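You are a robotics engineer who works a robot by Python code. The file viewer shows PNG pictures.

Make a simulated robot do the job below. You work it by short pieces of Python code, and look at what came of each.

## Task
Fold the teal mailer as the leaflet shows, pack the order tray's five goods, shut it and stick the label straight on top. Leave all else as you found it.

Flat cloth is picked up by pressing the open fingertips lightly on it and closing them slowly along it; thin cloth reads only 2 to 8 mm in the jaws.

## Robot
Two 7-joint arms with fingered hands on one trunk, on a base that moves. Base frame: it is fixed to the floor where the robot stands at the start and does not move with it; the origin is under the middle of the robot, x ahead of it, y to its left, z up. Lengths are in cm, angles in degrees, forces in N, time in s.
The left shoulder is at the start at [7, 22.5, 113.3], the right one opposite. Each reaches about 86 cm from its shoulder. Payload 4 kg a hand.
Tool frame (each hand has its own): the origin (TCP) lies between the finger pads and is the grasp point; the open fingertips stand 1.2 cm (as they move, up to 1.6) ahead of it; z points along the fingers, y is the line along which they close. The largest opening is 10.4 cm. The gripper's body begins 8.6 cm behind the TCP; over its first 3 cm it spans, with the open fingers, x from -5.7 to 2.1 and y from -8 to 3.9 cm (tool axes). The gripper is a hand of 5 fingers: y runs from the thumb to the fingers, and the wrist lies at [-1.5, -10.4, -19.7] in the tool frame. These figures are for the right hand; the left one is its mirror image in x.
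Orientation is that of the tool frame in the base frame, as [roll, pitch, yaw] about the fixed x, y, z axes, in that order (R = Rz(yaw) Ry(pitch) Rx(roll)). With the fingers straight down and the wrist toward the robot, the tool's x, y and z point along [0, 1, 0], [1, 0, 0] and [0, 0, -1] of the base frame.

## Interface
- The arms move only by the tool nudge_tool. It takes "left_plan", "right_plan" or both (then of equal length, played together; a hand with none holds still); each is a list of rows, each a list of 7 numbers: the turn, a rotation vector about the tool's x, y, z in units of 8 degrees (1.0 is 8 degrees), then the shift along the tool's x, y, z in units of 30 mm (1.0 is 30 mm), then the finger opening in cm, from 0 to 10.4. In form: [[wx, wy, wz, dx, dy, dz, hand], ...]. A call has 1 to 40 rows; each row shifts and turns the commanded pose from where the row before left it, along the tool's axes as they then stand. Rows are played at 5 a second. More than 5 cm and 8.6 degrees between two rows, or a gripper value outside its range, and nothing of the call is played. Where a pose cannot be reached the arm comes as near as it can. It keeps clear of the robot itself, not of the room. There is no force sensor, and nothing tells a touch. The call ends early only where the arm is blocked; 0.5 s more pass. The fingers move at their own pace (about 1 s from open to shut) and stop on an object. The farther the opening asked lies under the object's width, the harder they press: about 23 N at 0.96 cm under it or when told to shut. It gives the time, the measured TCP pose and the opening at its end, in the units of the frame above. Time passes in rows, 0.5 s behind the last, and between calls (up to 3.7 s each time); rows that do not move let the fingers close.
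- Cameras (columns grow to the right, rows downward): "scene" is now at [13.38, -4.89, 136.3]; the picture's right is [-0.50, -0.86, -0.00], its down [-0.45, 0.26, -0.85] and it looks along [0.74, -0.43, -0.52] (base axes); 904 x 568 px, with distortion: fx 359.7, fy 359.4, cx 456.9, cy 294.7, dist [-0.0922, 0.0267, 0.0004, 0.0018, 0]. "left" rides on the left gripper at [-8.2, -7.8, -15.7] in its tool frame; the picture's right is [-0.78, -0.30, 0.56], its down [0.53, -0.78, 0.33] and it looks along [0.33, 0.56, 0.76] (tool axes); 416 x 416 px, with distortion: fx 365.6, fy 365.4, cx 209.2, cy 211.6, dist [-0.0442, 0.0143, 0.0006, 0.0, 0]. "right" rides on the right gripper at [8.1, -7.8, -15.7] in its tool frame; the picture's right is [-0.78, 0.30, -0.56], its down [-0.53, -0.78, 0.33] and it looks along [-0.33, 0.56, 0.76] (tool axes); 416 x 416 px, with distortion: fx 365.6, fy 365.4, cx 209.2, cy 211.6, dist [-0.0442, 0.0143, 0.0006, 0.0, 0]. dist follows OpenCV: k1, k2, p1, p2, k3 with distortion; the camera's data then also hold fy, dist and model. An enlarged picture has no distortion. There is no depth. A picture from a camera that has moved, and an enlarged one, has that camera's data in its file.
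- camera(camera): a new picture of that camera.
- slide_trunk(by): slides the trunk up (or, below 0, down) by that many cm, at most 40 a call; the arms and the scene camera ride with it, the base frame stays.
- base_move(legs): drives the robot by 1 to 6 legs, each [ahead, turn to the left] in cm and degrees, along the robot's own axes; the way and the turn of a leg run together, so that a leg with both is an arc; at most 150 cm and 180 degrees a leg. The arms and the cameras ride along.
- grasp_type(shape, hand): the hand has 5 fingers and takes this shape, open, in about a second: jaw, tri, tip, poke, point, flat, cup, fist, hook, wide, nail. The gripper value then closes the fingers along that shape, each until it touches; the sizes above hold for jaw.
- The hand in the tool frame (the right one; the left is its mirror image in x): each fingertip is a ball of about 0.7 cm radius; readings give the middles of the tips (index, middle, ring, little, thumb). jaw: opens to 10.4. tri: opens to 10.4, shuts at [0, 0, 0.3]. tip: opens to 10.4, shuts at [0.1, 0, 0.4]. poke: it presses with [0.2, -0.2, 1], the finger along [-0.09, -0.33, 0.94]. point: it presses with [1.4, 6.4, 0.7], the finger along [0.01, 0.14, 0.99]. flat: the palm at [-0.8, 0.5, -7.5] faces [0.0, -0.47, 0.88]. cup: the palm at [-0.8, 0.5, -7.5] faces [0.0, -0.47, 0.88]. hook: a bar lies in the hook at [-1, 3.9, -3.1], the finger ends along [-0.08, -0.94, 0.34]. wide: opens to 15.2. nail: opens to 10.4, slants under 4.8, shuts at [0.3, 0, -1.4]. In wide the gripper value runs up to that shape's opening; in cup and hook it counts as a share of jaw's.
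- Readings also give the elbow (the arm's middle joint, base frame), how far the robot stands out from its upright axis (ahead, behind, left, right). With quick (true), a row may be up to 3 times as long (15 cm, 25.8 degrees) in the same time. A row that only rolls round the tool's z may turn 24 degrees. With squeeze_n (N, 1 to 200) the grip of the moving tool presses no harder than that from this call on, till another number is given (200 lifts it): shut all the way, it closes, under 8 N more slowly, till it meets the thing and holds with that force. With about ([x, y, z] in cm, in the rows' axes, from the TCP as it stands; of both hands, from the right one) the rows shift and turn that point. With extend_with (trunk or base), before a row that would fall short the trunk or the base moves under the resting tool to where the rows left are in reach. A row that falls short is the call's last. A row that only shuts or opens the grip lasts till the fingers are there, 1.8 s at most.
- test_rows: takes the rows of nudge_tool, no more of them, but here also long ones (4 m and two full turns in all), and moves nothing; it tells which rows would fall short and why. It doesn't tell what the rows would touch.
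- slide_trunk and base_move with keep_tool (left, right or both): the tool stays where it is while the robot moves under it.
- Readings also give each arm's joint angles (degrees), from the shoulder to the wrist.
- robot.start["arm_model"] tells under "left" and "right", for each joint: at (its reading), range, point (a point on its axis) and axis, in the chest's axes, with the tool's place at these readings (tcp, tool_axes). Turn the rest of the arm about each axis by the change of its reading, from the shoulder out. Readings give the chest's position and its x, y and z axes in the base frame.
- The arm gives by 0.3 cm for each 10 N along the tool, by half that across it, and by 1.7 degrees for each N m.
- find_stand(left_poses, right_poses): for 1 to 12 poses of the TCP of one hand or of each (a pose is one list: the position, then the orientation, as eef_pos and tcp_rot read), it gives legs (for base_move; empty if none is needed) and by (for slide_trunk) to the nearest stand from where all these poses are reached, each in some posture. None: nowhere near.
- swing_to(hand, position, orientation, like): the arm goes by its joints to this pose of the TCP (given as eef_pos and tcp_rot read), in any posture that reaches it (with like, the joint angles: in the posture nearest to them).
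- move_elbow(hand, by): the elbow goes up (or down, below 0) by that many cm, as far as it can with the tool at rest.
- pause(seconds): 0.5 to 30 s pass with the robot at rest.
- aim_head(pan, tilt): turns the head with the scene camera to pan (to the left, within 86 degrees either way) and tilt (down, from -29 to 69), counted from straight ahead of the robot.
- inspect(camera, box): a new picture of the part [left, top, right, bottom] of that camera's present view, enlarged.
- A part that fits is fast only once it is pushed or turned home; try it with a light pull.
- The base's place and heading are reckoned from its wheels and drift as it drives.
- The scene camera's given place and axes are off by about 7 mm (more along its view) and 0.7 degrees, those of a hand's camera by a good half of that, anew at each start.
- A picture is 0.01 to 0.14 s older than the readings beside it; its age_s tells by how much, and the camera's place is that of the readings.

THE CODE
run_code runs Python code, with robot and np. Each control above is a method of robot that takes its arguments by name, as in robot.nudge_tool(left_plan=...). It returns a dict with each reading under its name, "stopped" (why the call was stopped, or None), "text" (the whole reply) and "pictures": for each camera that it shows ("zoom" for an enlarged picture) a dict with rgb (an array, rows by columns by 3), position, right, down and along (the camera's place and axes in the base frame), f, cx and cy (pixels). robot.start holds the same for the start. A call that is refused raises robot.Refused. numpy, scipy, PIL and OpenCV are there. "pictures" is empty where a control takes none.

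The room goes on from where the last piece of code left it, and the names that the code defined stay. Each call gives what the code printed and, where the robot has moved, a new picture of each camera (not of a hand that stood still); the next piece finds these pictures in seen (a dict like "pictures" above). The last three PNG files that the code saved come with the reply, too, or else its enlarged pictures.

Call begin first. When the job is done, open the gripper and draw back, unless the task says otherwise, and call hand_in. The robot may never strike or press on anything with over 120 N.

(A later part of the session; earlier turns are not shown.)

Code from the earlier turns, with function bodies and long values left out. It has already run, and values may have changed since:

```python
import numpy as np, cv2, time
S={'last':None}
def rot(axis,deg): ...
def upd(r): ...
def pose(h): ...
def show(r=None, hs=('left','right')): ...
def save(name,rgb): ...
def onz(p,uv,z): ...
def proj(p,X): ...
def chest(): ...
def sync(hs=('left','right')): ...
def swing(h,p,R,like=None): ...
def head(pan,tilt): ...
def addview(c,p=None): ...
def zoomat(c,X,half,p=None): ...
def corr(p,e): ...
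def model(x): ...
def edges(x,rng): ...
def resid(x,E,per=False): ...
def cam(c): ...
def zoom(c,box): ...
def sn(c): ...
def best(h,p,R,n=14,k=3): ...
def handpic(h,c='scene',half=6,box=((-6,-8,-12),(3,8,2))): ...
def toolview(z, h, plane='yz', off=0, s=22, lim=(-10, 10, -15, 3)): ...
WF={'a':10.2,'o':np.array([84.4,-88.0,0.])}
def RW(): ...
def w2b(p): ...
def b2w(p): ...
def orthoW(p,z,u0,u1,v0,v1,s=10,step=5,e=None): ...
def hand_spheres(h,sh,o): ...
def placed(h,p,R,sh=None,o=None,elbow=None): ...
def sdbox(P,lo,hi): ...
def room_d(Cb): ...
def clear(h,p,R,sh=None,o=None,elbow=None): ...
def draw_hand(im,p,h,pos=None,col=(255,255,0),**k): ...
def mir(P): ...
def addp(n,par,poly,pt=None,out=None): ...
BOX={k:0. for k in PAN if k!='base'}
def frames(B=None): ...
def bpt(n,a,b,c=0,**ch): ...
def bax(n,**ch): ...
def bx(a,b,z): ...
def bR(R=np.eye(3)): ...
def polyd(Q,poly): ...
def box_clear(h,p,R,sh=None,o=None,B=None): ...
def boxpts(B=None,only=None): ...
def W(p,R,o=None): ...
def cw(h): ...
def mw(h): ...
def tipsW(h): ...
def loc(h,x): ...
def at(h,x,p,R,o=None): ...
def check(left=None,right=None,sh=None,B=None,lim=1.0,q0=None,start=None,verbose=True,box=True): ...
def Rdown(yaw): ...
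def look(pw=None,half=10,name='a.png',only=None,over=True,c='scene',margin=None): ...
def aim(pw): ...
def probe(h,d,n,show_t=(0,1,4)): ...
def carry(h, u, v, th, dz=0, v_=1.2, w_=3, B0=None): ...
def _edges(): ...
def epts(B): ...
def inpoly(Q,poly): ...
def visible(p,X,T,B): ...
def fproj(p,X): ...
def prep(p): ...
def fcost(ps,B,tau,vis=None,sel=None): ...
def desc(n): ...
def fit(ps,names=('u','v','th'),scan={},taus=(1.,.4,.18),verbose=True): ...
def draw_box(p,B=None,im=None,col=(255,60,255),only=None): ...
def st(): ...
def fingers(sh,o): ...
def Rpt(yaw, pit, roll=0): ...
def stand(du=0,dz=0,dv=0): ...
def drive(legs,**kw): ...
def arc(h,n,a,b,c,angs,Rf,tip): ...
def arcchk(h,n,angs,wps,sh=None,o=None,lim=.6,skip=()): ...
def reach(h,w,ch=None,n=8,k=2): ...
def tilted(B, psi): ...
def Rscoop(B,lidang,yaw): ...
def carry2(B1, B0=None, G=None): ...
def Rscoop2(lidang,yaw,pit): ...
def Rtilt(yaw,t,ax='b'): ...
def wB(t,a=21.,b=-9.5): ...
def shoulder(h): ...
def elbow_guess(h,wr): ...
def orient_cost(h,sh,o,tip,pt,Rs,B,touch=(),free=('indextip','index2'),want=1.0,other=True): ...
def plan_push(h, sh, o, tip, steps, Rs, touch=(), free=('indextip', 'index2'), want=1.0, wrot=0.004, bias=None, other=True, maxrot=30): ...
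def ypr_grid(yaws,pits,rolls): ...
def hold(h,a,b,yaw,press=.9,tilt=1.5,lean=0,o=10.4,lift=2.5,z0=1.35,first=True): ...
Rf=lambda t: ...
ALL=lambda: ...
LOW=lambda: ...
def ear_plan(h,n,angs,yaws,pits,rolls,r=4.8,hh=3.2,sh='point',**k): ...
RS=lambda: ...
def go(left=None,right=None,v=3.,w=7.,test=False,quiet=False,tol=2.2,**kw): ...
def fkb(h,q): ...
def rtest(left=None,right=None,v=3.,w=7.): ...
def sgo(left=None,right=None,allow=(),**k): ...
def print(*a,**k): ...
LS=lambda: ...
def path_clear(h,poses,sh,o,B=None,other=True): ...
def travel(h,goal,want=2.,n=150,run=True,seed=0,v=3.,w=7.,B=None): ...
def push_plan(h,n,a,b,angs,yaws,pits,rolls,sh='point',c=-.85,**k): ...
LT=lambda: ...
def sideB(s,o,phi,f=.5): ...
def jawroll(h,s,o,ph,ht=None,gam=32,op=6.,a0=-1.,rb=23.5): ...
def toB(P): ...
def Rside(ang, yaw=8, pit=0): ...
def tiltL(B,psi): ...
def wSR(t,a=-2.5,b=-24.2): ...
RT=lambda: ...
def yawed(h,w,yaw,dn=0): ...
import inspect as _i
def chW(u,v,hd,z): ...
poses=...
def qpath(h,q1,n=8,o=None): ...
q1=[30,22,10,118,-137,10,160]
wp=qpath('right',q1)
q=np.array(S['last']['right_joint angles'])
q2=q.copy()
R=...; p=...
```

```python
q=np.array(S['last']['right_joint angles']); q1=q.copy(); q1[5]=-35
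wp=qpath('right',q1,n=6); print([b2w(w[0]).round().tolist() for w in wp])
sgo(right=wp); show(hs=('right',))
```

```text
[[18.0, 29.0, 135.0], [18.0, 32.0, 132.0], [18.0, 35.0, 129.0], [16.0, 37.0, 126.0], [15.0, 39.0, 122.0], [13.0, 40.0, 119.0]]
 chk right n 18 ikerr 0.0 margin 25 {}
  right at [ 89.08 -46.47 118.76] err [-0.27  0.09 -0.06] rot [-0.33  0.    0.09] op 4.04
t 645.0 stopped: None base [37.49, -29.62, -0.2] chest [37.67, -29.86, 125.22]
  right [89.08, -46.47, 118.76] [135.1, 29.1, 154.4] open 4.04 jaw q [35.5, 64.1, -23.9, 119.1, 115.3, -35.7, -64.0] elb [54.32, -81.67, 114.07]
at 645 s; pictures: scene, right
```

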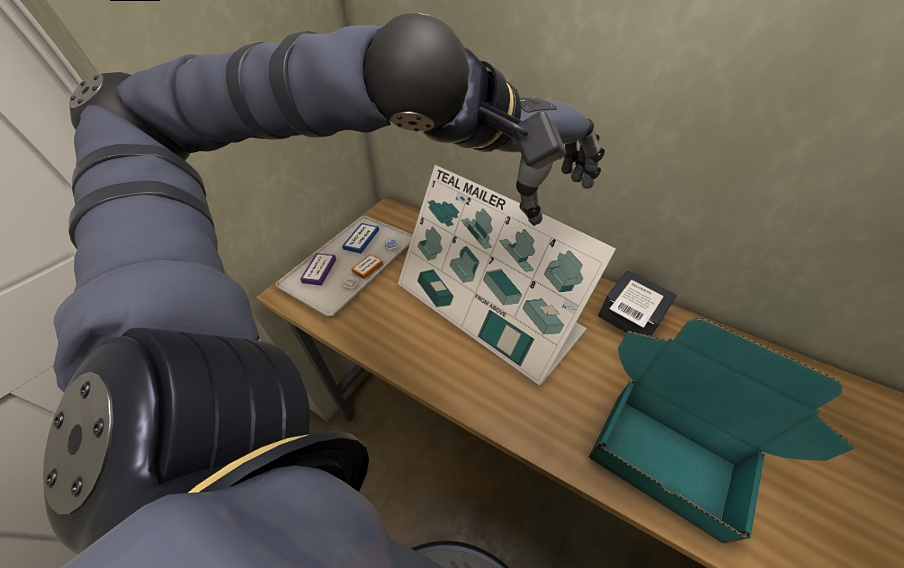

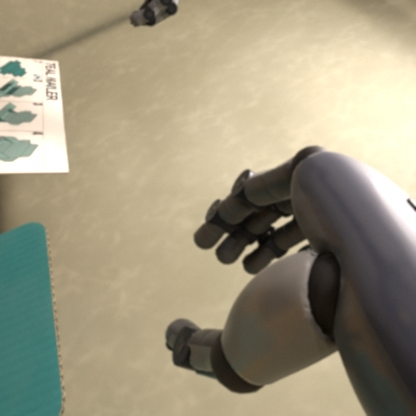

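```python
def rel(p,R,o=None):
    c,Rc=chest(); Rz=rot([0,0,1],S['last']['robot x, y, heading'][2]); q=Rz@np.array([p[0],p[1],0.])+[c[0],c[1],p[2]]
    return (q,Rz@R,o)
g=rel([48,-32,121],Rpt(10,50))
print(b2w(g[0]),reach('right',g))
sgo(right=g); 
g=rel([50,18,118],Rpt(-15,55)); print(b2w(g[0]),reach('left',g))
sgo(left=g)
r=upd(robot.move_elbow(hand='left',by=-22)); sync(); show(); print(S['last']['stands out'])
```

```text
[  6.04  25.46 121.  ] [(4, [16, 127, -25, 140, -15, -25, 134], [-41, 16, 144]), (4, [21, 31, 27, 140, 49, -87, 6], [-24, 23, 100])]
 chk right n 9 ikerr 0.0 margin 4 {}
  right at [ 85.31 -62.05 120.92] err [-0.25 -0.02 -0.08] rot [-0.12  0.08  0.4 ] op 4.04
[ 17.03  74.26 118.  ] []
 chk left n 4 ikerr 0.2 margin 2 {}
  left at [ 87.58 -12.01 118.25] err [-0.15  0.03  0.25] rot [-0.05 -0.19  0.  ] op 6.18
t 651.1 stopped: None base [37.49, -29.62, -0.2] chest [37.68, -29.95, 125.14]
  left [87.58, -12.0, 118.27] [144.8, 0.1, 74.8] open 6.18 jaw q [35.9, 46.4, -17.6, 142.7, 32.8, -80.0, 39.1] elb [60.21, 15.99, 107.35]
  right [85.57, -62.01, 120.85] [140.3, 0.2, 100.1] open 4.04 jaw q [55.3, 103.9, -49.2, 139.7, 34.2, -30.2, 69.5] elb [39.76, -84.6, 129.94]
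[54.9, 27.0, 53.6, 62.3]
at 651 s; pictures: scene, right, left
```

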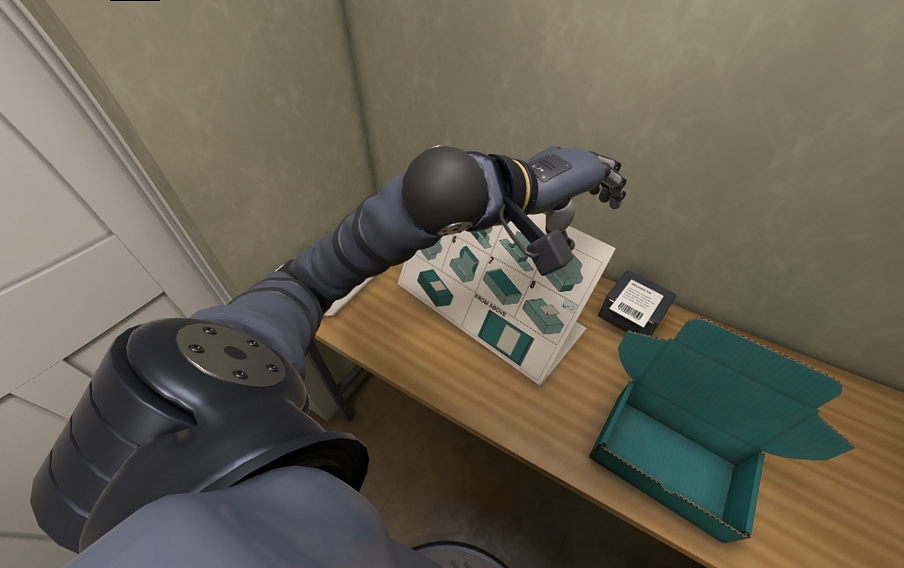

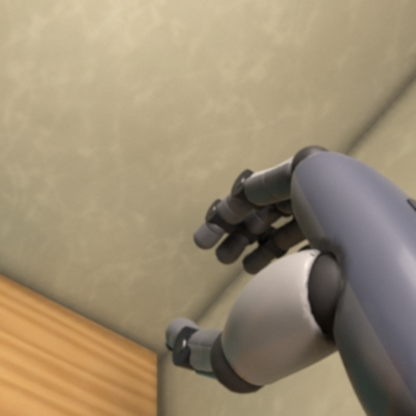

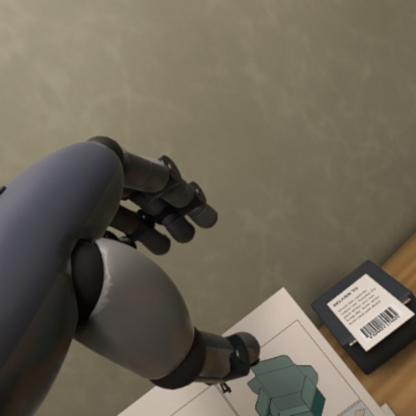

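```python
upd(robot.move_elbow(hand='right',by=-28)); upd(robot.move_elbow(hand='left',by=-8)); sync(); show(); print(S['last']['stands out'])
head(86,30); p=cam('scene'); save('a.png',p['rgb'])
head(80,62); p2=cam('scene')
```

```text
t 655.5 stopped: None base [37.49, -29.62, -0.2] chest [37.75, -30.0, 125.1]
  left [87.55, -12.06, 118.25] [144.8, 0.1, 74.8] open 6.18 jaw q [30.3, 20.9, -3.1, 142.7, 27.0, -93.9, 15.5] elb [62.08, 4.14, 99.65]
  right [85.56, -62.19, 120.89] [140.3, 0.1, 100.2] open 4.04 jaw q [168.0, 110.7, -146.1, 139.7, 51.8, -51.9, 35.4] elb [43.9, -84.02, 114.59]
[54.8, 27.0, 40.7, 61.6]
at 658 s; pictures: scene, a.png
```

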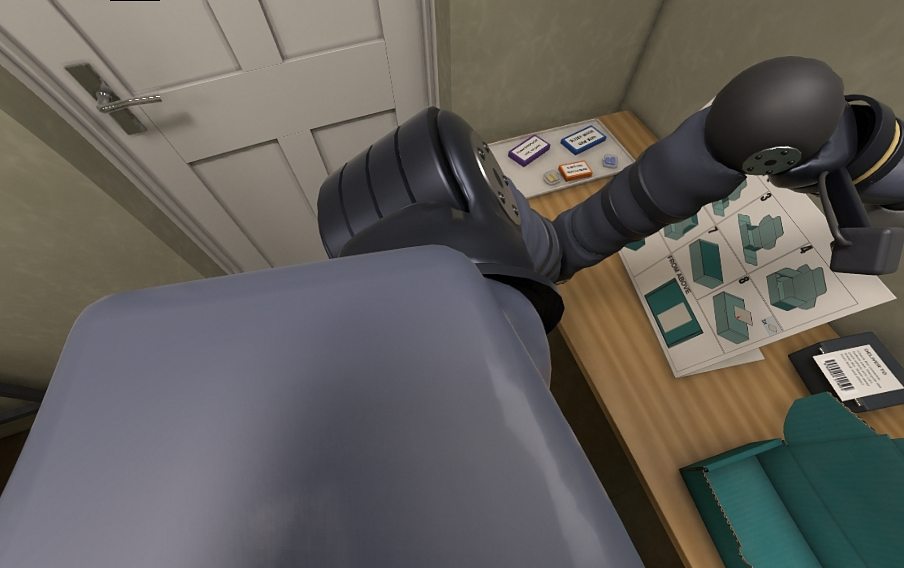

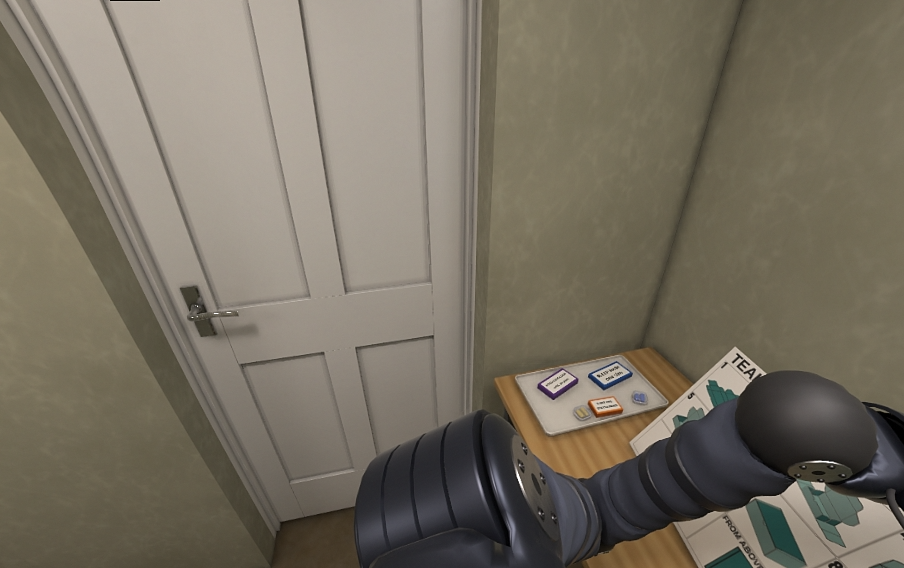

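```python
BTRUE=dict(BOX)
drive([[0,71],[16.7,0],[0,-100]])
aim(bx(0,0,5)); look(pw=LOW(),name='a.png'); show()
```

```text
robot [-27.05  79.73 125.27] heading -42.0 None 
t 669.2 stopped: None base [43.24, -14.68, -31.7] chest [43.35, -14.45, 125.27]
  left [95.24, -25.43, 118.24] [144.7, -0.1, 43.2] open 6.18 jaw q [30.4, 21.1, -3.3, 142.7, 27.0, -93.9, 15.7] elb [82.26, 1.77, 99.37]
  right [67.22, -67.0, 121.0] [140.2, 0.2, 68.5] open 4.04 jaw q [167.6, 110.5, -145.8, 139.6, 51.8, -51.7, 35.6] elb [20.2, -63.5, 114.63]
at 669 s; pictures: scene, right, left, a.png
```

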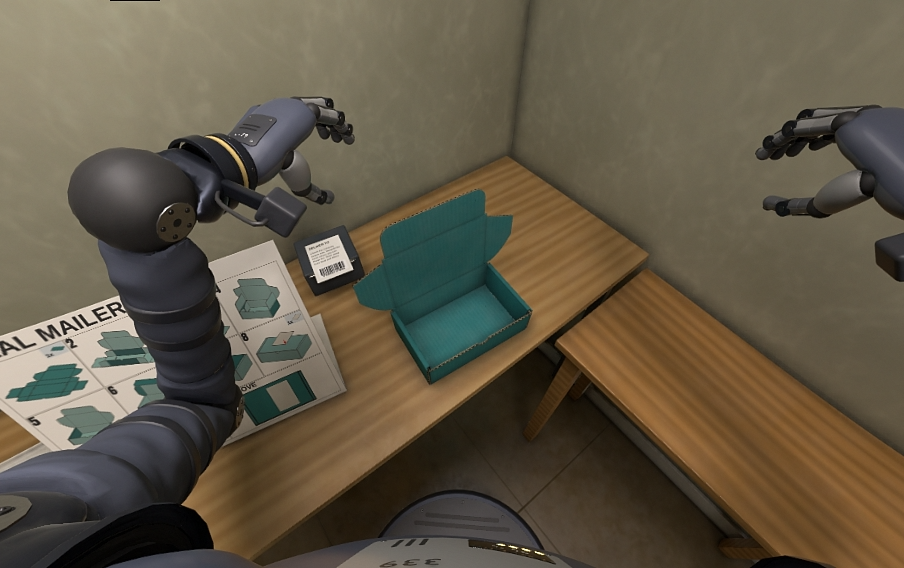

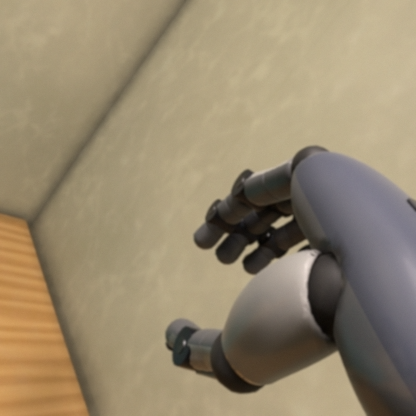

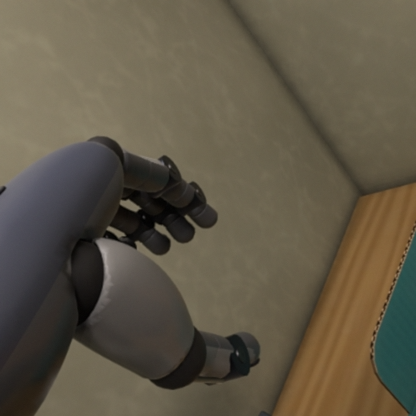

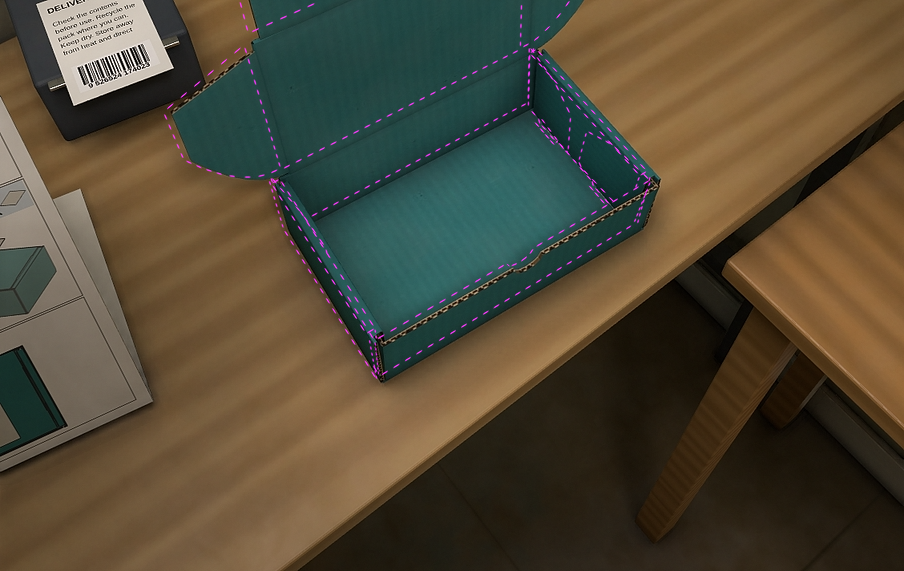

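```python
def rereg(meas,true):
    pb=w2b(np.array([meas[0],meas[1],0.])); a=WF['a']+meas[2]-true[2]
    o=pb-rot([0,0,1],a)@np.array([true[0],true[1],0.]); print(' rereg da %.2f'%(a-WF['a']),'shift at mark',np.round(np.array(meas[:2])-true[:2],2))
    WF['a']=a; WF['o']=o
def reg():
    z=look(pw=ALL(),name='a.png',over=False)
    fit([z],('u','v','th'))
    rereg((BOX['u'],BOX['v'],BOX['th']),np.array((BTRUE['u'],BTRUE['v'],BTRUE['th'])))
    for k in ('u','v','th'): BOX[k]=BTRUE[k]
    save('a.png',np.array(draw_box(z)))
    return z
z=reg()
p=cam('scene'); save('b.png',orthoW(p,80,-10,55,-5,100,s=8,step=10))
```

```text
fit {'u': 11.55, 'v': 48.13, 'th': -6.06} score 164
 rereg da -0.60 shift at mark [-0.6  -0.19]
at 669 s; pictures: a.png, b.png
```

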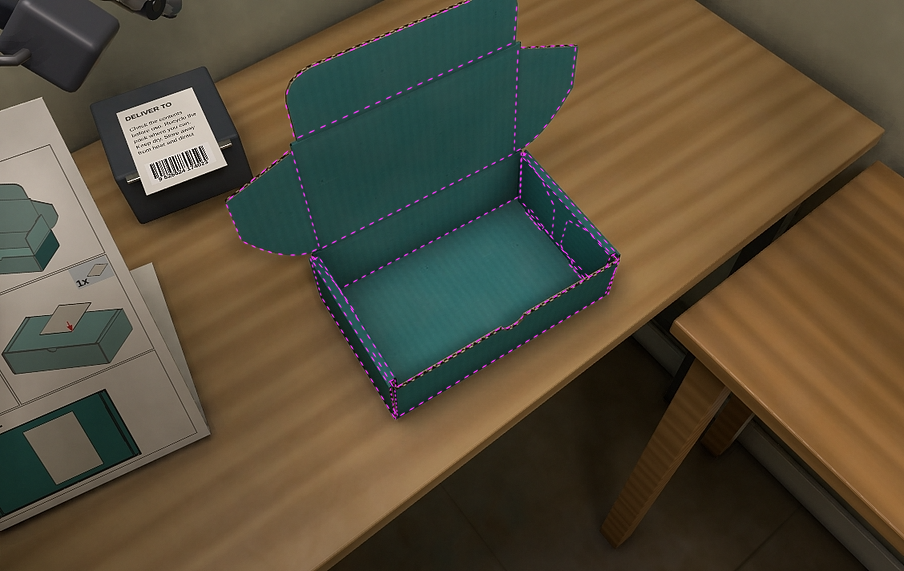

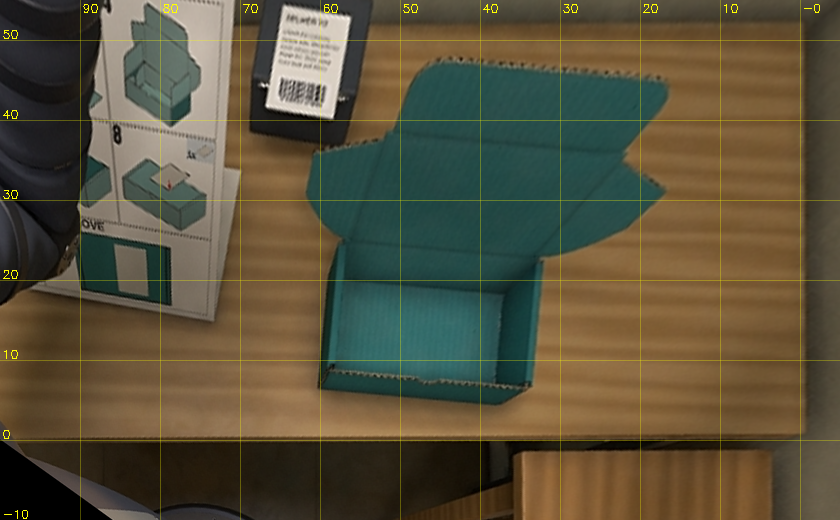

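```python
for pp,pit in (([50,-28,115],50),([52,-25,116],45),([55,-25,118],40)):
    g=rel(pp,Rpt(10,pit)); print(pp,b2w(g[0]).round(),reach('right',g,n=14,k=4))
```

```text
[50, -28, 115] [ -8.  26. 115.] []
[52, -25, 116] [ -4.  26. 116.] [(4, [18, 2, 18, 140, -153, 80, 167], [-29, 49, 95]), (4, [60, 82, -65, 140, 5, -47, 83], [-54, 30, 123]), (4, [12, 59, -7, 140, -160, 53, -133], [-51, 33, 109]), (4, [15, 14, 13, 140, 28, -74, -1], [-34, 45, 95])]
[55, -25, 118] [ -2.  24. 118.] [(9, [115, 78, -123, 135, -7, -46, 100], [-51, 29, 128]), (9, [24, 66, -21, 135, 11, -47, 61], [-51, 31, 113]), (9, [26, -11, 24, 135, 26, -80, -28], [-21, 52, 97]), (9, [20, 6, 15, 135, 28, -72, -11], [-29, 47, 95])]
at 669 s; pictures: none, as the robot has not moved
```

```python
g=rel([55,-25,120],Rpt(10,40)); ql=np.array([24,40,-5,137,22,-60,30.])
q0=np.array(S['last']['right_joint angles'])
for t in np.linspace(0,1,7):
    p,R=fkb('right',q0+(ql-q0)*t); print(b2w(p).round(),(RW().T@R)[:,2].round(2))
print(b2w(g[0]))
```

```text
[-12.  24. 121.] [ 0.55 -0.33 -0.77]
[-14.  21. 123.] [ 0.38 -0.55 -0.75]
[-10.  23. 126.] [ 0.35 -0.65 -0.67]
[ -3.  27. 127.] [ 0.46 -0.64 -0.62]
[  2.  32. 127.] [ 0.6  -0.53 -0.59]
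[  3.  32. 126.] [ 0.7  -0.42 -0.58]
[ -1.  26. 122.] [ 0.69 -0.4  -0.6 ]
[ -1.99  24.46 120.  ]
at 669 s; pictures: none, as the robot has not moved
```

```python
swing('right',g[0],g[1],like=ql.tolist()); show()
def hd(): return S['last']['robot x, y, heading'][2]-WF['a']
def face(a): 
    d=a-hd()
    if abs(d)>.5: drive([[0,d]])
def sweep(a1,hs=('left','right')):
    # clearance of hands and elbows while turning on the spot to heading a1
    c=chest()[0]; out={}
    for d in np.linspace(0,a1-hd(),13):
        Q=rot([0,0,1],d)
        for h in hs:
            p,R=pose(h)[:2]; e=np.array(S['last'][h+'_elbow'])
            m=clear(h,Q@(p-c)+c,Q@R,elbow=Q@(e-c)+c)
            for k,v in m.items():
                v=v[0] if isinstance(v,(tuple,list)) else v
                out[h,k]=min(out.get((h,k),99),round(float(v),1))
            b=box_clear(h,Q@(p-c)+c,Q@R)
            for k,v in b.items():
                v=v[0] if isinstance(v,(tuple,list)) else v
                out[h,'box']=min(out.get((h,'box'),99),round(float(v),1))
    return out
print(clear('left',*pose('left')[:2])); print(box_clear('left',*pose('left')[:2]))
print(sweep(0))
```

```text
t 673.3 stopped: None base [43.21, -14.66, -31.7] chest [43.36, -14.46, 124.93]
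  left [95.32, -25.4, 118.31] [144.7, -0.1, 43.2] open 6.18 jaw q [31.1, 21.1, -3.3, 142.6, 27.2, -94.5, 15.8] elb [82.02, 1.58, 99.51]
  right [77.0, -64.6, 120.04] [129.9, -0.1, 68.4] open 4.04 jaw q [62.0, 78.3, -60.2, 135.6, 7.1, -46.1, 79.7] elb [26.86, -68.35, 121.98]
{'table': (35.17811725151133, 'thumbtip'), 'side': (53.852045052123756, 'thumbtip'), 'backwall': (22.987544085220193, 'littletip'), 'rightwall': (57.372183872746525, 'indextip'), 'leftwall': (62.84747118591568, 'wrist'), 'printer': (32.35448475398048, 'thumbtip'), 'leaflet': (10.987558868144143, 'thumb2')}
{'base': (35.18586462494778, 'thumbtip'), 'F': (31.97436260556617, 'thumbtip'), 'B': (28.50885001342295, 'thumbtip'), 'lid': (15.550243708609447, 'thumbtip'), 'tuck': (10.884896234325135, 'thumbtip'), 'eFL': (30.64038612065088, 'thumbtip'), 'eBL': (28.656398718465507, 'thumbtip'), 'oL': (28.362160540697396, 'thumbtip'), 'sL': (28.370184868941273, 'thumbtip'), 'iL': (28.457661997088273, 'thumbtip'), 'wL': (16.26281071257149, 'thumbtip'), 'eFR': (39.639183177199776, 'thumbtip'), 'eBR': (38.23820110330301, 'thumbtip'), 'oR': (38.236630053545156, 'thumbtip'), 'sR': (37.81896291908898, 'thumbtip'), 'iR': (37.818962919088975, 'thumbtip'), 'wR': (28.147691096366415, 'indextip')}
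{('left', 'table'): 13.3, ('left', 'side'): 53.9, ('left', 'backwall'): 19.8, ('left', 'rightwall'): 57.4, ('left', 'leftwall'): 25.3, ('left', 'printer'): 27.5, ('left', 'leaflet'): 6.2, ('left', 'box'): 10.9, ('right', 'table'): 37.0, ('right', 'side'): 40.2, ('right', 'backwall'): 19.9, ('right', 'rightwall'): 18.0, ('right', 'leftwall'): 82.5, ('right', 'printer'): 31.7, ('right', 'leaflet'): 18.1, ('right', 'box'): 10.6}
at 673 s; pictures: scene, right
```

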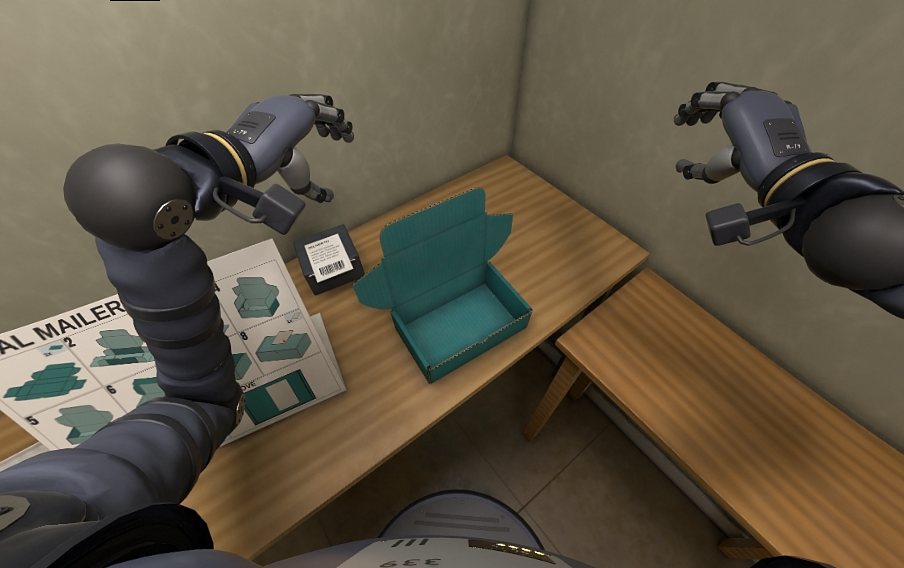

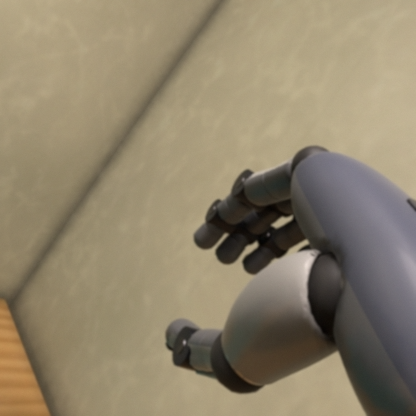

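```python
face(0)
aim(np.array([22,128,82.]))
p=cam('scene')
for zc in (125,120):
    ch=(np.r_[chest()[0][:2],zc],chest()[1]); print(zc)
    for k,w in poses.items():
        if k[0]=='b' and k[1] in 'RL': continue
        print('   ',k,reach('left',w,ch=ch,n=10,k=3))
```

```text
robot [-26.78  79.51 124.93] heading 0.1957474672805013 None 
125
    mask [(36, [47, 13, 29, 40, -49, -79, 80], [5, 111, 105]), (34, [49, 11, 38, 40, -58, -77, 78], [5, 110, 105]), (30, [45, 22, 4, 40, -25, -85, 88], [3, 115, 105])]
    foam [(34, [75, 67, -113, 84, -121, 79, -38], [-6, 132, 120]), (25, [22, 5, 38, 84, -45, -90, 66], [-6, 106, 95]), (25, [26, 2, 44, 84, -50, -87, 62], [-4, 104, 96])]
    swim [(37, [9, 14, 32, 93, 27, -76, -31], [-14, 111, 94]), (33, [41, 77, -76, 93, -131, 25, -139], [-13, 134, 118]), (23, [21, 0, 50, 93, 12, -82, -50], [-7, 104, 95])]
    yel [(25, [80, 61, -122, 100, -127, 82, -30], [-3, 130, 121]), (19, [10, 1, 21, 100, -38, -96, 65], [-12, 103, 93]), (17, [13, -6, 29, 100, -45, -90, 59], [-11, 99, 93])]
    yel0 [(31, [-1, 8, 38, 106, 26, -78, -29], [-19, 108, 93]), (20, [-19, 73, -12, 106, -144, 34, -136], [-21, 134, 115]), (18, [-15, 77, -19, 106, -146, 32, -129], [-20, 134, 117])]
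    blue [(32, [44, 31, 6, 34, -126, 82, 91], [1, 120, 106]), (31, [45, 35, -8, 33, 68, -78, -87], [0, 121, 107]), (31, [45, 28, 17, 33, 43, -84, -91], [2, 118, 106])]
    blue2 [(63, [51, 57, -74, 77, 35, -52, 75], [-5, 129, 113]), (51, [23, 39, -18, 77, 17, -64, 46], [-8, 123, 102]), (29, [26, 6, 27, 77, -12, -66, 7], [-4, 106, 96])]
120
    mask [(32, [49, 9, 36, 50, -56, -83, 71], [6, 109, 100]), (29, [48, 12, 30, 50, -50, -86, 73], [5, 110, 100]), (25, [58, 2, 61, 50, -80, -72, 67], [8, 105, 103])]
    foam [(30, [82, 72, -113, 90, -121, 85, -41], [-8, 133, 117]), (22, [27, 3, 42, 90, -50, -93, 57], [-3, 105, 91]), (19, [25, 6, 38, 90, -46, -96, 60], [-5, 107, 91])]
    swim [(29, [13, 12, 36, 99, 23, -86, -32], [-11, 110, 89]), (29, [48, 82, -77, 99, -125, 30, -143], [-15, 135, 116]), (26, [19, 5, 43, 99, 16, -89, -41], [-8, 107, 90])]
    yel [(25, [87, 65, -122, 106, -125, 88, -33], [-5, 131, 118]), (16, [17, -7, 29, 106, -48, -96, 52], [-9, 99, 89]), (16, [15, -3, 26, 106, -45, -99, 55], [-10, 101, 89])]
    yel0 [(27, [5, 7, 41, 112, 23, -88, -30], [-16, 107, 88]), (21, [14, -2, 51, 112, 14, -93, -43], [-11, 102, 88]), (19, [44, 90, -80, 112, -145, 30, -118], [-19, 135, 119])]
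    blue [(31, [43, 37, -4, 45, 65, -84, -79], [-1, 122, 102]), (28, [43, 35, 3, 45, -121, 87, 100], [0, 121, 101]), (25, [43, 31, 12, 45, 50, -90, -83], [1, 119, 101])]
    blue2 [(49, [34, 54, -39, 84, 29, -66, 59], [-7, 128, 104]), (28, [76, 62, -103, 84, -136, 51, -97], [-3, 130, 115]), (27, [29, 4, 29, 84, -13, -74, 3], [-2, 106, 92])]
at 677 s; pictures: scene, right, left
```

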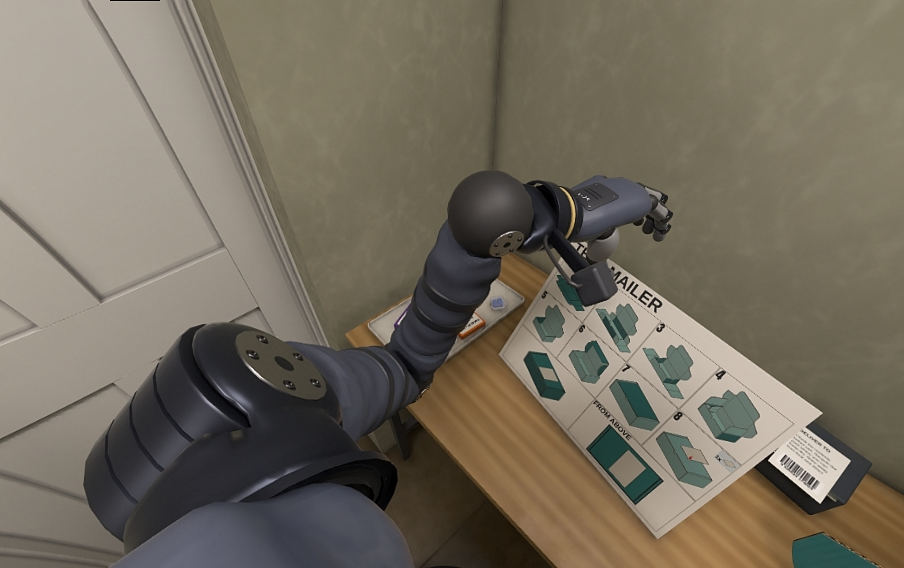

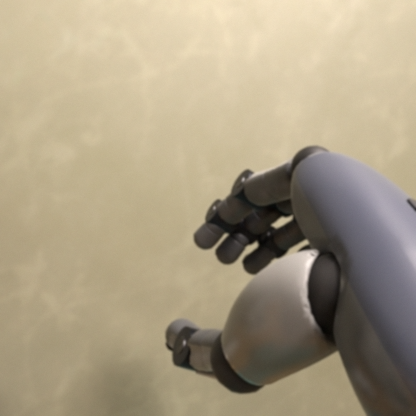

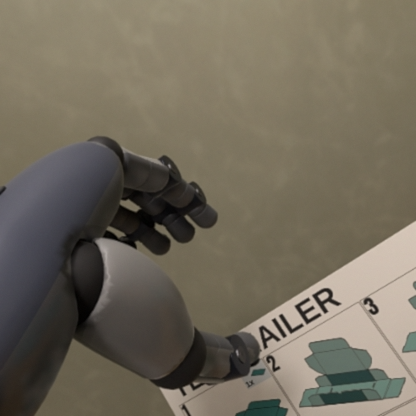

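```python
g=rel([52,0,120],Rpt(-25,50)); sgo(left=g)
upd(robot.move_elbow(hand='left',by=20)); sync(); show(hs=('left',))
p=cam('scene')
ZT1=zoomat('scene',w2b(np.array([[4,120,80],[41,120,80],[4,143,80],[41,143,83.]])),3,p); save('a.png',ZT1['rgb'])
save('b.png',orthoW(ZT1,82,0,50,108,148,s=18,step=5))
```

```text
chk left n 10 ikerr 0.2 margin 2 {}
  left at [ 94.63  -5.58 120.3 ] err [ 0.02 -0.01  0.3 ] rot [-0.17  0.15 -0.1 ] op 6.18
t 680.8 stopped: None base [43.53, -14.23, 9.8] chest [43.24, -14.38, 124.74]
  left [94.52, -5.53, 120.23] [140.0, 0.1, 74.7] open 6.18 jaw q [85.0, 36.7, -76.4, 131.6, 21.3, -72.9, 74.7] elb [70.18, 31.49, 122.7]
at 681 s; pictures: scene, left, a.png, b.png
```

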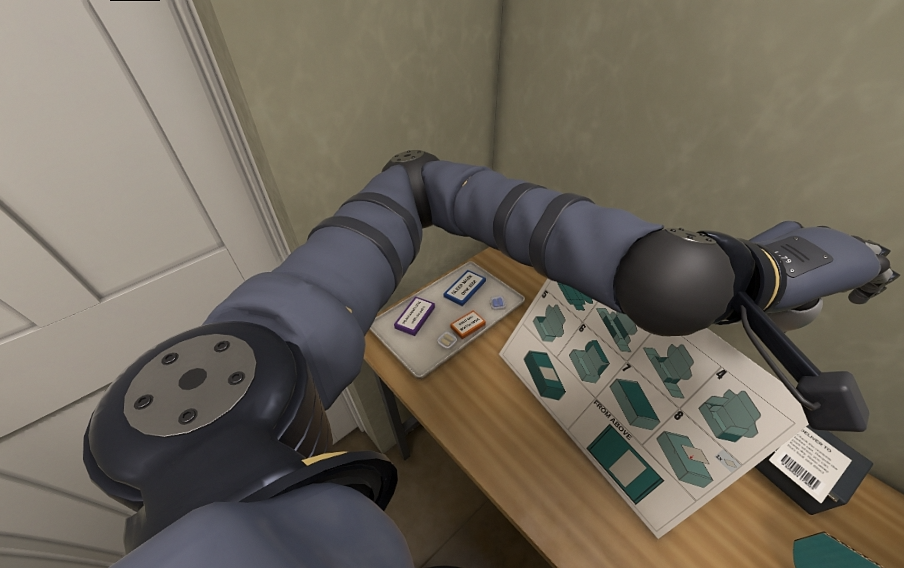

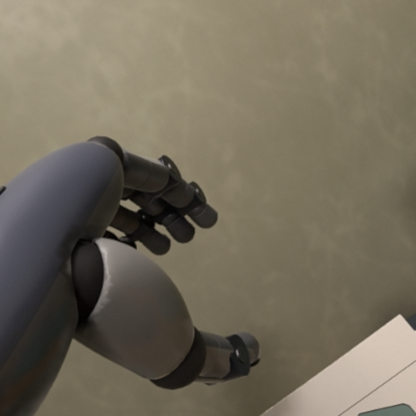

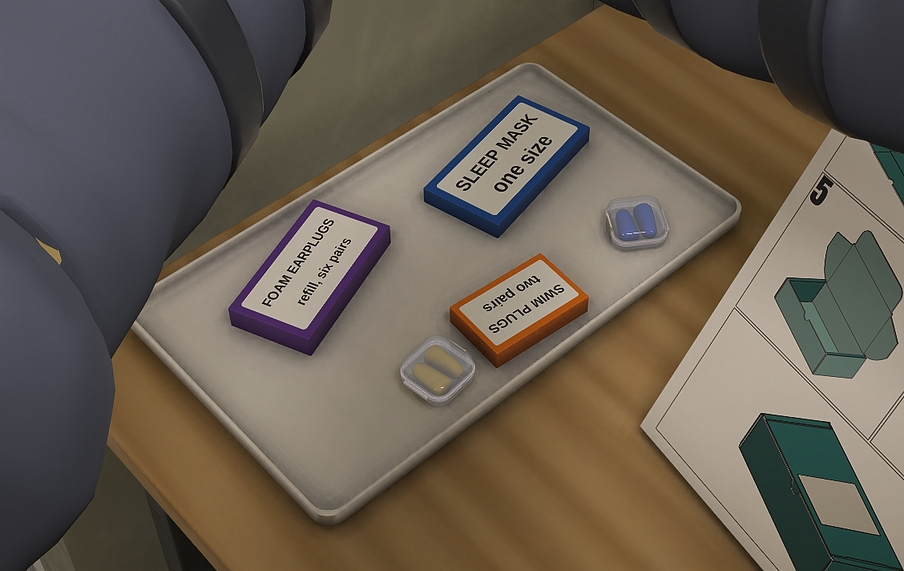

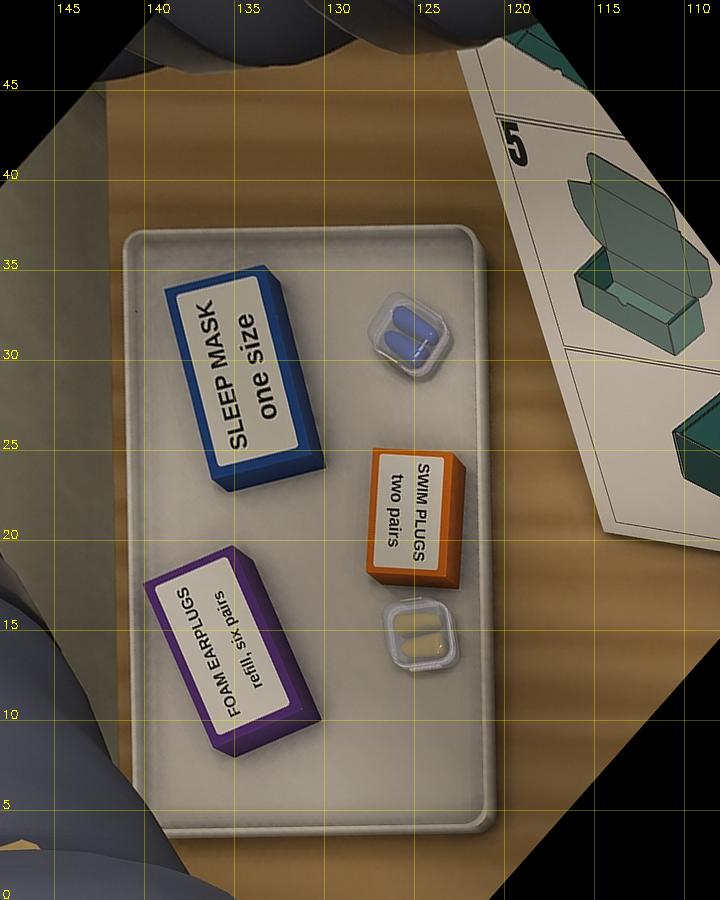

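```python
from scipy.optimize import least_squares
def cub(x,z0):
    u,v,a,L,Wd,H=x; c=np.array([[1,1],[1,-1],[-1,-1],[-1,1]])*[L/2,Wd/2]
    P=np.c_[c,np.zeros(4)]@rot([0,0,1],a).T+[u,v,z0]; return np.r_[P+[0,0,H],P]
def fitcub(obs,x0,z0=80.3):
    def res(x):
        C=w2b(cub(x,z0)); return np.concatenate([(proj(p,C[list(d)])-np.array(list(d.values()))).ravel() for p,d in obs])
    r=least_squares(res,x0); print(r.x.round(2),'rms px',np.sqrt((r.fun**2).mean()).round(2)); return r.x
G={}
G['mask']=fitcub([(ZT1,{0:(518,96),1:(590,127),2:(499,224),3:(424,189),6:(499,238),7:(423,202),5:(589,141)})],[30,135,14,11,5.6,1.6])
G['foam']=fitcub([(ZT1,{0:(316,199),1:(390,226),2:(310,337),3:(229,308),6:(311,355),7:(231,324),5:(390,243)})],[14,135,22,10,5.6,1.6])
G['swim']=fitcub([(ZT1,{0:(541,254),1:(588,297),2:(497,352),3:(450,308),6:(497,367),7:(451,322),5:(587,311)})],[22,125,0,7,4.6,1.6])
for uv in ((438,371),(637,223),(641,427)): print(b2w(onz(ZT1,uv,81.0)).round(2), b2w(onz(ZT1,uv,80.0)).round(2))
za=zoomat('scene',w2b(np.array([[15,125,81.]])),14); zb=zoomat('scene',w2b(np.array([[32,125.5,81.]])),14)
save('a.png',za['rgb']); save('b.png',zb['rgb'])
```

```text
[ 29.68 135.09  14.16  10.9    5.76   1.22] rms px 0.6
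[ 14.22 135.72  22.93   9.87   5.39   1.54] rms px 0.82
[ 21.77 125.45  -3.39   6.89   4.33   1.31] rms px 0.47
[[ 15.16 125.11  81.  ]] [[ 15.65 125.71  80.  ]]
[[ 32.05 125.72  81.  ]] [[ 32.79 126.34  80.  ]]
[[ 21.02 114.76  81.  ]] [[ 21.6  115.21  80.  ]]
at 681 s; pictures: a.png, b.png
```

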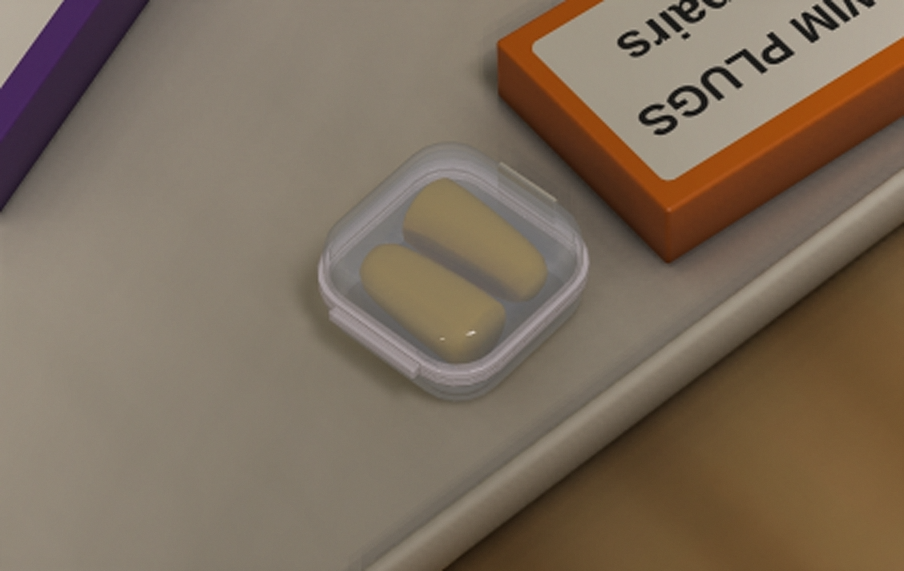

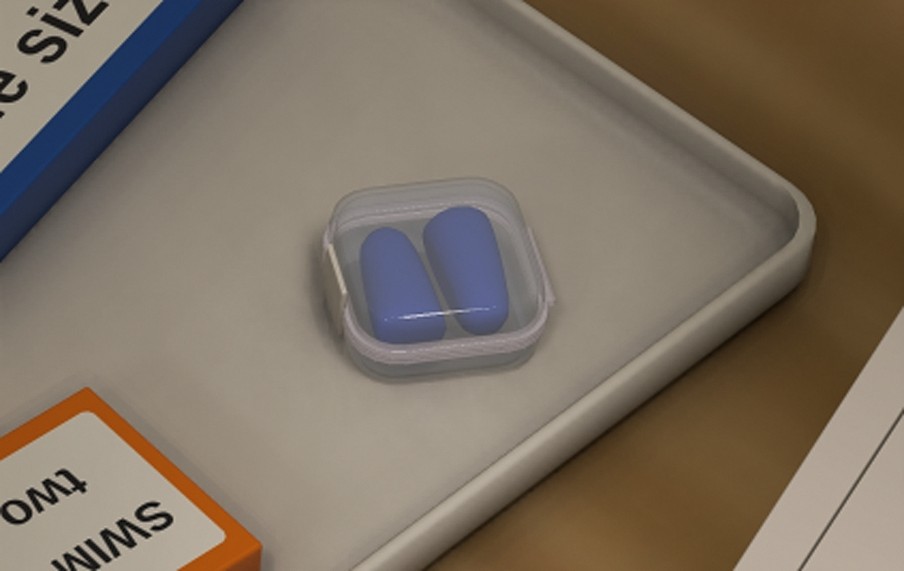

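```python
upd(robot.move_elbow(hand='left',by=-20)); sync(); show(hs=('left',))
wp=[W([22,100,119],Rpt(5,55)),W([20,122,112],Rpt(35,72)),W([24,130,102],Rdown(75),7.5),W([29.7,135.1,92],Rdown(104.2),7.5)]
check(left=wp); rtest(left=wp)
```

```text
t 682.5 stopped: None base [43.53, -14.23, 9.8] chest [43.3, -14.38, 124.96]
  left [94.53, -5.52, 120.24] [140.2, 0.2, 74.9] open 6.18 jaw q [44.3, 9.8, -34.2, 131.7, 10.5, -86.7, 27.9] elb [69.01, 17.64, 102.9]
 chk left n 37 ikerr 1.7 margin 2 {}
REACH: left hand would fall short: row 6, 7 (row 6: joint 4 at its end (1 is at the shoulder); short by 2.8 cm and 4.0 degrees; another posture of the arm reaches the last pose; with extend_with the robot looks for a place from which the rows are in reach)
left fingertips at the last pose, as now bent (base frame): [[89.2, 53.5, 91.4], [87.6, 52.8, 91.4], [86.1, 52.1, 91.7], [84.6, 51.8, 92.9], [91.6, 46.4, 91.5]]
at 683 s; pictures: scene
```

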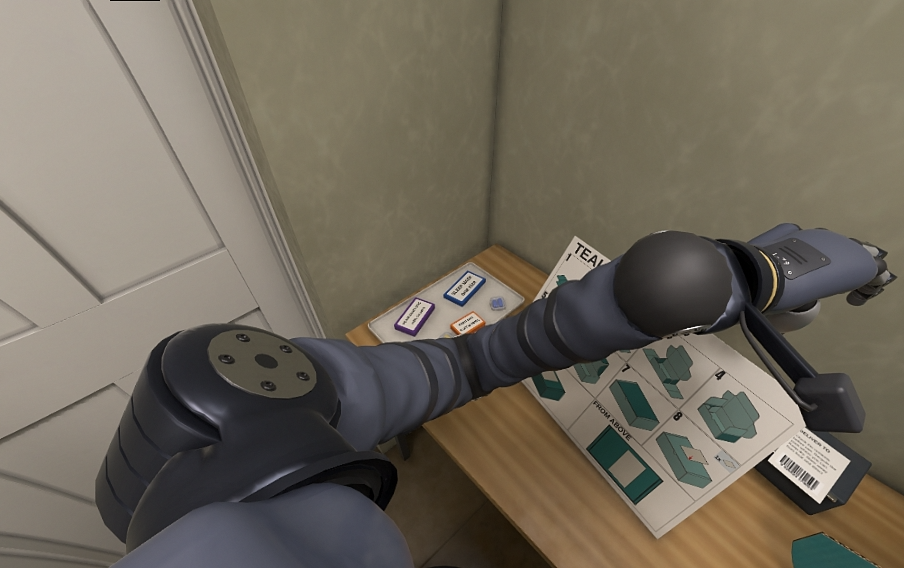

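```python
wp=[W([28,100,119],Rpt(0,60)),W([27,124,114],Rpt(35,72)),W([26,132,103],Rdown(75),7.5),W([29.7,135.1,92],Rdown(104.2),7.5)]
print(check(left=wp,lim=8)); 
if rtest(left=wp): sgo(left=wp); show()
```

```text
chk left n 38 ikerr 0.0 margin 2 {'leftwall': (4.1, 'middle1', 37), 'leaflet': (6.5, 'wrist', 37)}
{'left': {'table': (10.9, 'middletip', 37), 'side': (68.2, 'camera', 0), 'backwall': (8.0, 'camera', 37), 'rightwall': (78.6, 'camera', 0), 'leftwall': (4.1, 'middle1', 37), 'printer': (36.2, 'thumbtip', 0), 'leaflet': (6.5, 'wrist', 37), 'base': (43.6, 'thumbtip', 0), 'F': (40.9, 'thumbtip', 0), 'B': (38.2, 'thumbtip', 0), 'lid': (29.6, 'thumbtip', 0), 'tuck': (27.8, 'thumbtip', 0), 'eFL': (39.9, 'thumbtip', 0), 'eBL': (38.4, 'thumbtip', 0), 'oL': (38.0, 'thumbtip', 0), 'sL': (38.0, 'thumbtip', 0), 'iL': (38.4, 'thumbtip', 0), 'wL': (27.0, 'thumbtip', 0), 'eFR': (55.6, 'thumbtip', 0), 'eBR': (54.6, 'thumbtip', 0), 'oR': (54.8, 'thumbtip', 0), 'sR': (54.3, 'thumbtip', 0), 'iR': (54.3, 'thumbtip', 0), 'wR': (48.1, 'thumbtip', 0), 'other': (13.6, 'camera/camera', 0)}}
 chk left n 38 ikerr 0.0 margin 2 {}
  left at [90.21 49.96 91.99] err [ 0.42  0.21 -0.01] rot [ 0.12 -0.27 -0.1 ] op 7.67
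t 688.6 stopped: None base [43.53, -14.23, 9.8] chest [43.42, -14.38, 124.9]
  left [90.21, 49.96, 91.99] [-180.0, 0.3, -156.3] open 7.67 jaw q [43.8, 27.8, -2.6, 60.0, -15.6, -103.2, 82.2] elb [64.73, 27.5, 105.21]
  right [101.84, -29.31, 120.0] [129.9, -0.1, 110.2] open 4.04 jaw q [63.1, 78.5, -61.6, 135.6, 6.8, -46.1, 80.1] elb [67.01, -65.49, 122.11]
at 689 s; pictures: scene, left
```

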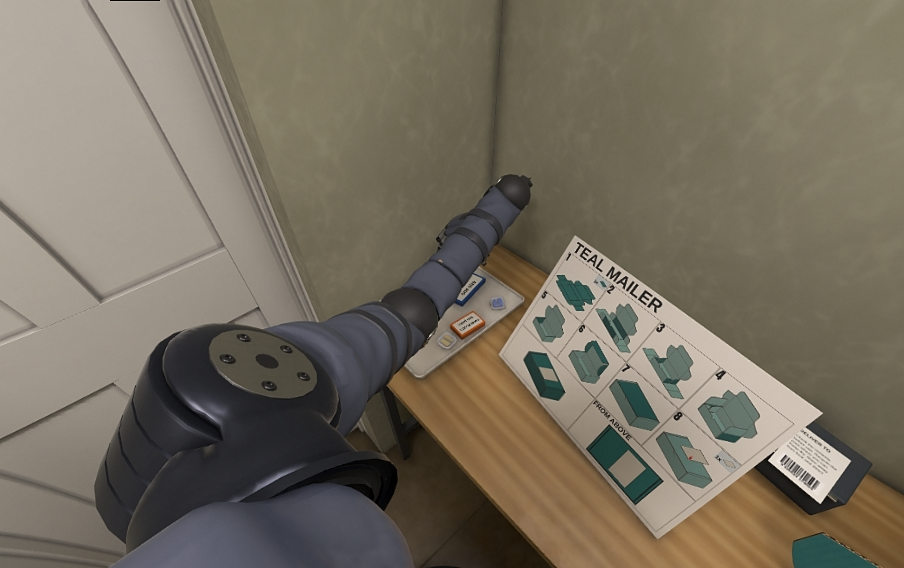

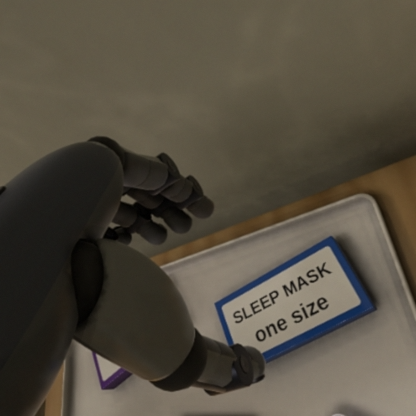

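```python
ZH=zoom('left',[200,200,400,400]); 
from PIL import Image, ImageDraw
def drawcub(p,x,z0=80.3,im=None,col=(255,255,0)):
    im=im or Image.fromarray(p['rgb']); d=ImageDraw.Draw(im); uv=proj(p,w2b(cub(x,z0)))
    for q in uv: d.ellipse([q[0]-2,q[1]-2,q[0]+2,q[1]+2],fill=col)
    return im
save('a.png',np.array(drawcub(ZH,G['mask']))); print(ZH['rgb'].shape, proj(ZH,w2b(cub(G['mask'],80.3))).round())
```

```text
(416, 416, 3) [[267.  81.]
 [356. 231.]
 [ 78. 365.]
 [ 29. 219.]
 [277.  90.]
 [363. 235.]
 [ 94. 364.]
 [ 45. 223.]]
at 689 s; pictures: a.png
```

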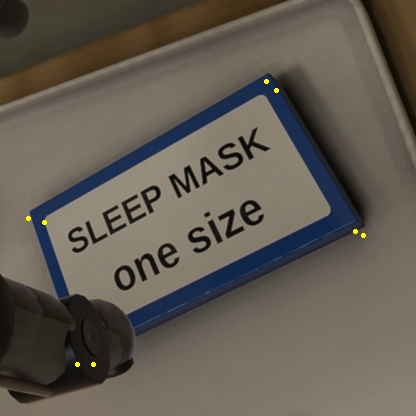

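```python
obs=[(ZT1,{0:(518,96),1:(590,127),2:(499,224),3:(424,189),6:(499,238),7:(423,202),5:(589,141)}),(ZH,{0:(270,73),1:(358,223),3:(30,212),5:(364,229)})]
def res(x):
    C=w2b(cub(x[:6],x[6])); return np.concatenate([(proj(p,C[list(d)])-np.array(list(d.values()))).ravel() for p,d in obs])
r=least_squares(res,np.r_[G['mask'],80.3]); print(r.x.round(2),r.fun.round(1))
for z0 in (80.2,80.3,80.4,80.5): print(z0, fitcub(obs[1:],G['mask'],z0)[:0])
```

```text
[ 29.78 135.32  14.3   10.93   5.81   1.26  80.12] [-2.  -1.6 -1.3 -0.5 -1.   0.3 -1.5 -1.5 -1.2  0.2  0.1 -0.7 -1.3 -0.7 -1.2  1.9  0.5  0.9  1.6  1.2  2.3 -0.3]
[ 29.69 135.39  13.85  11.07   5.84   1.07] rms px 0.71
80.2 []
[ 29.73 135.37  13.85  11.03   5.82   1.07] rms px 0.71
80.3 []
[ 29.77 135.35  13.85  10.99   5.8    1.06] rms px 0.71
80.4 []
[ 29.8  135.33  13.85  10.94   5.78   1.06] rms px 0.71
80.5 []
at 689 s; pictures: none, as the robot has not moved
```

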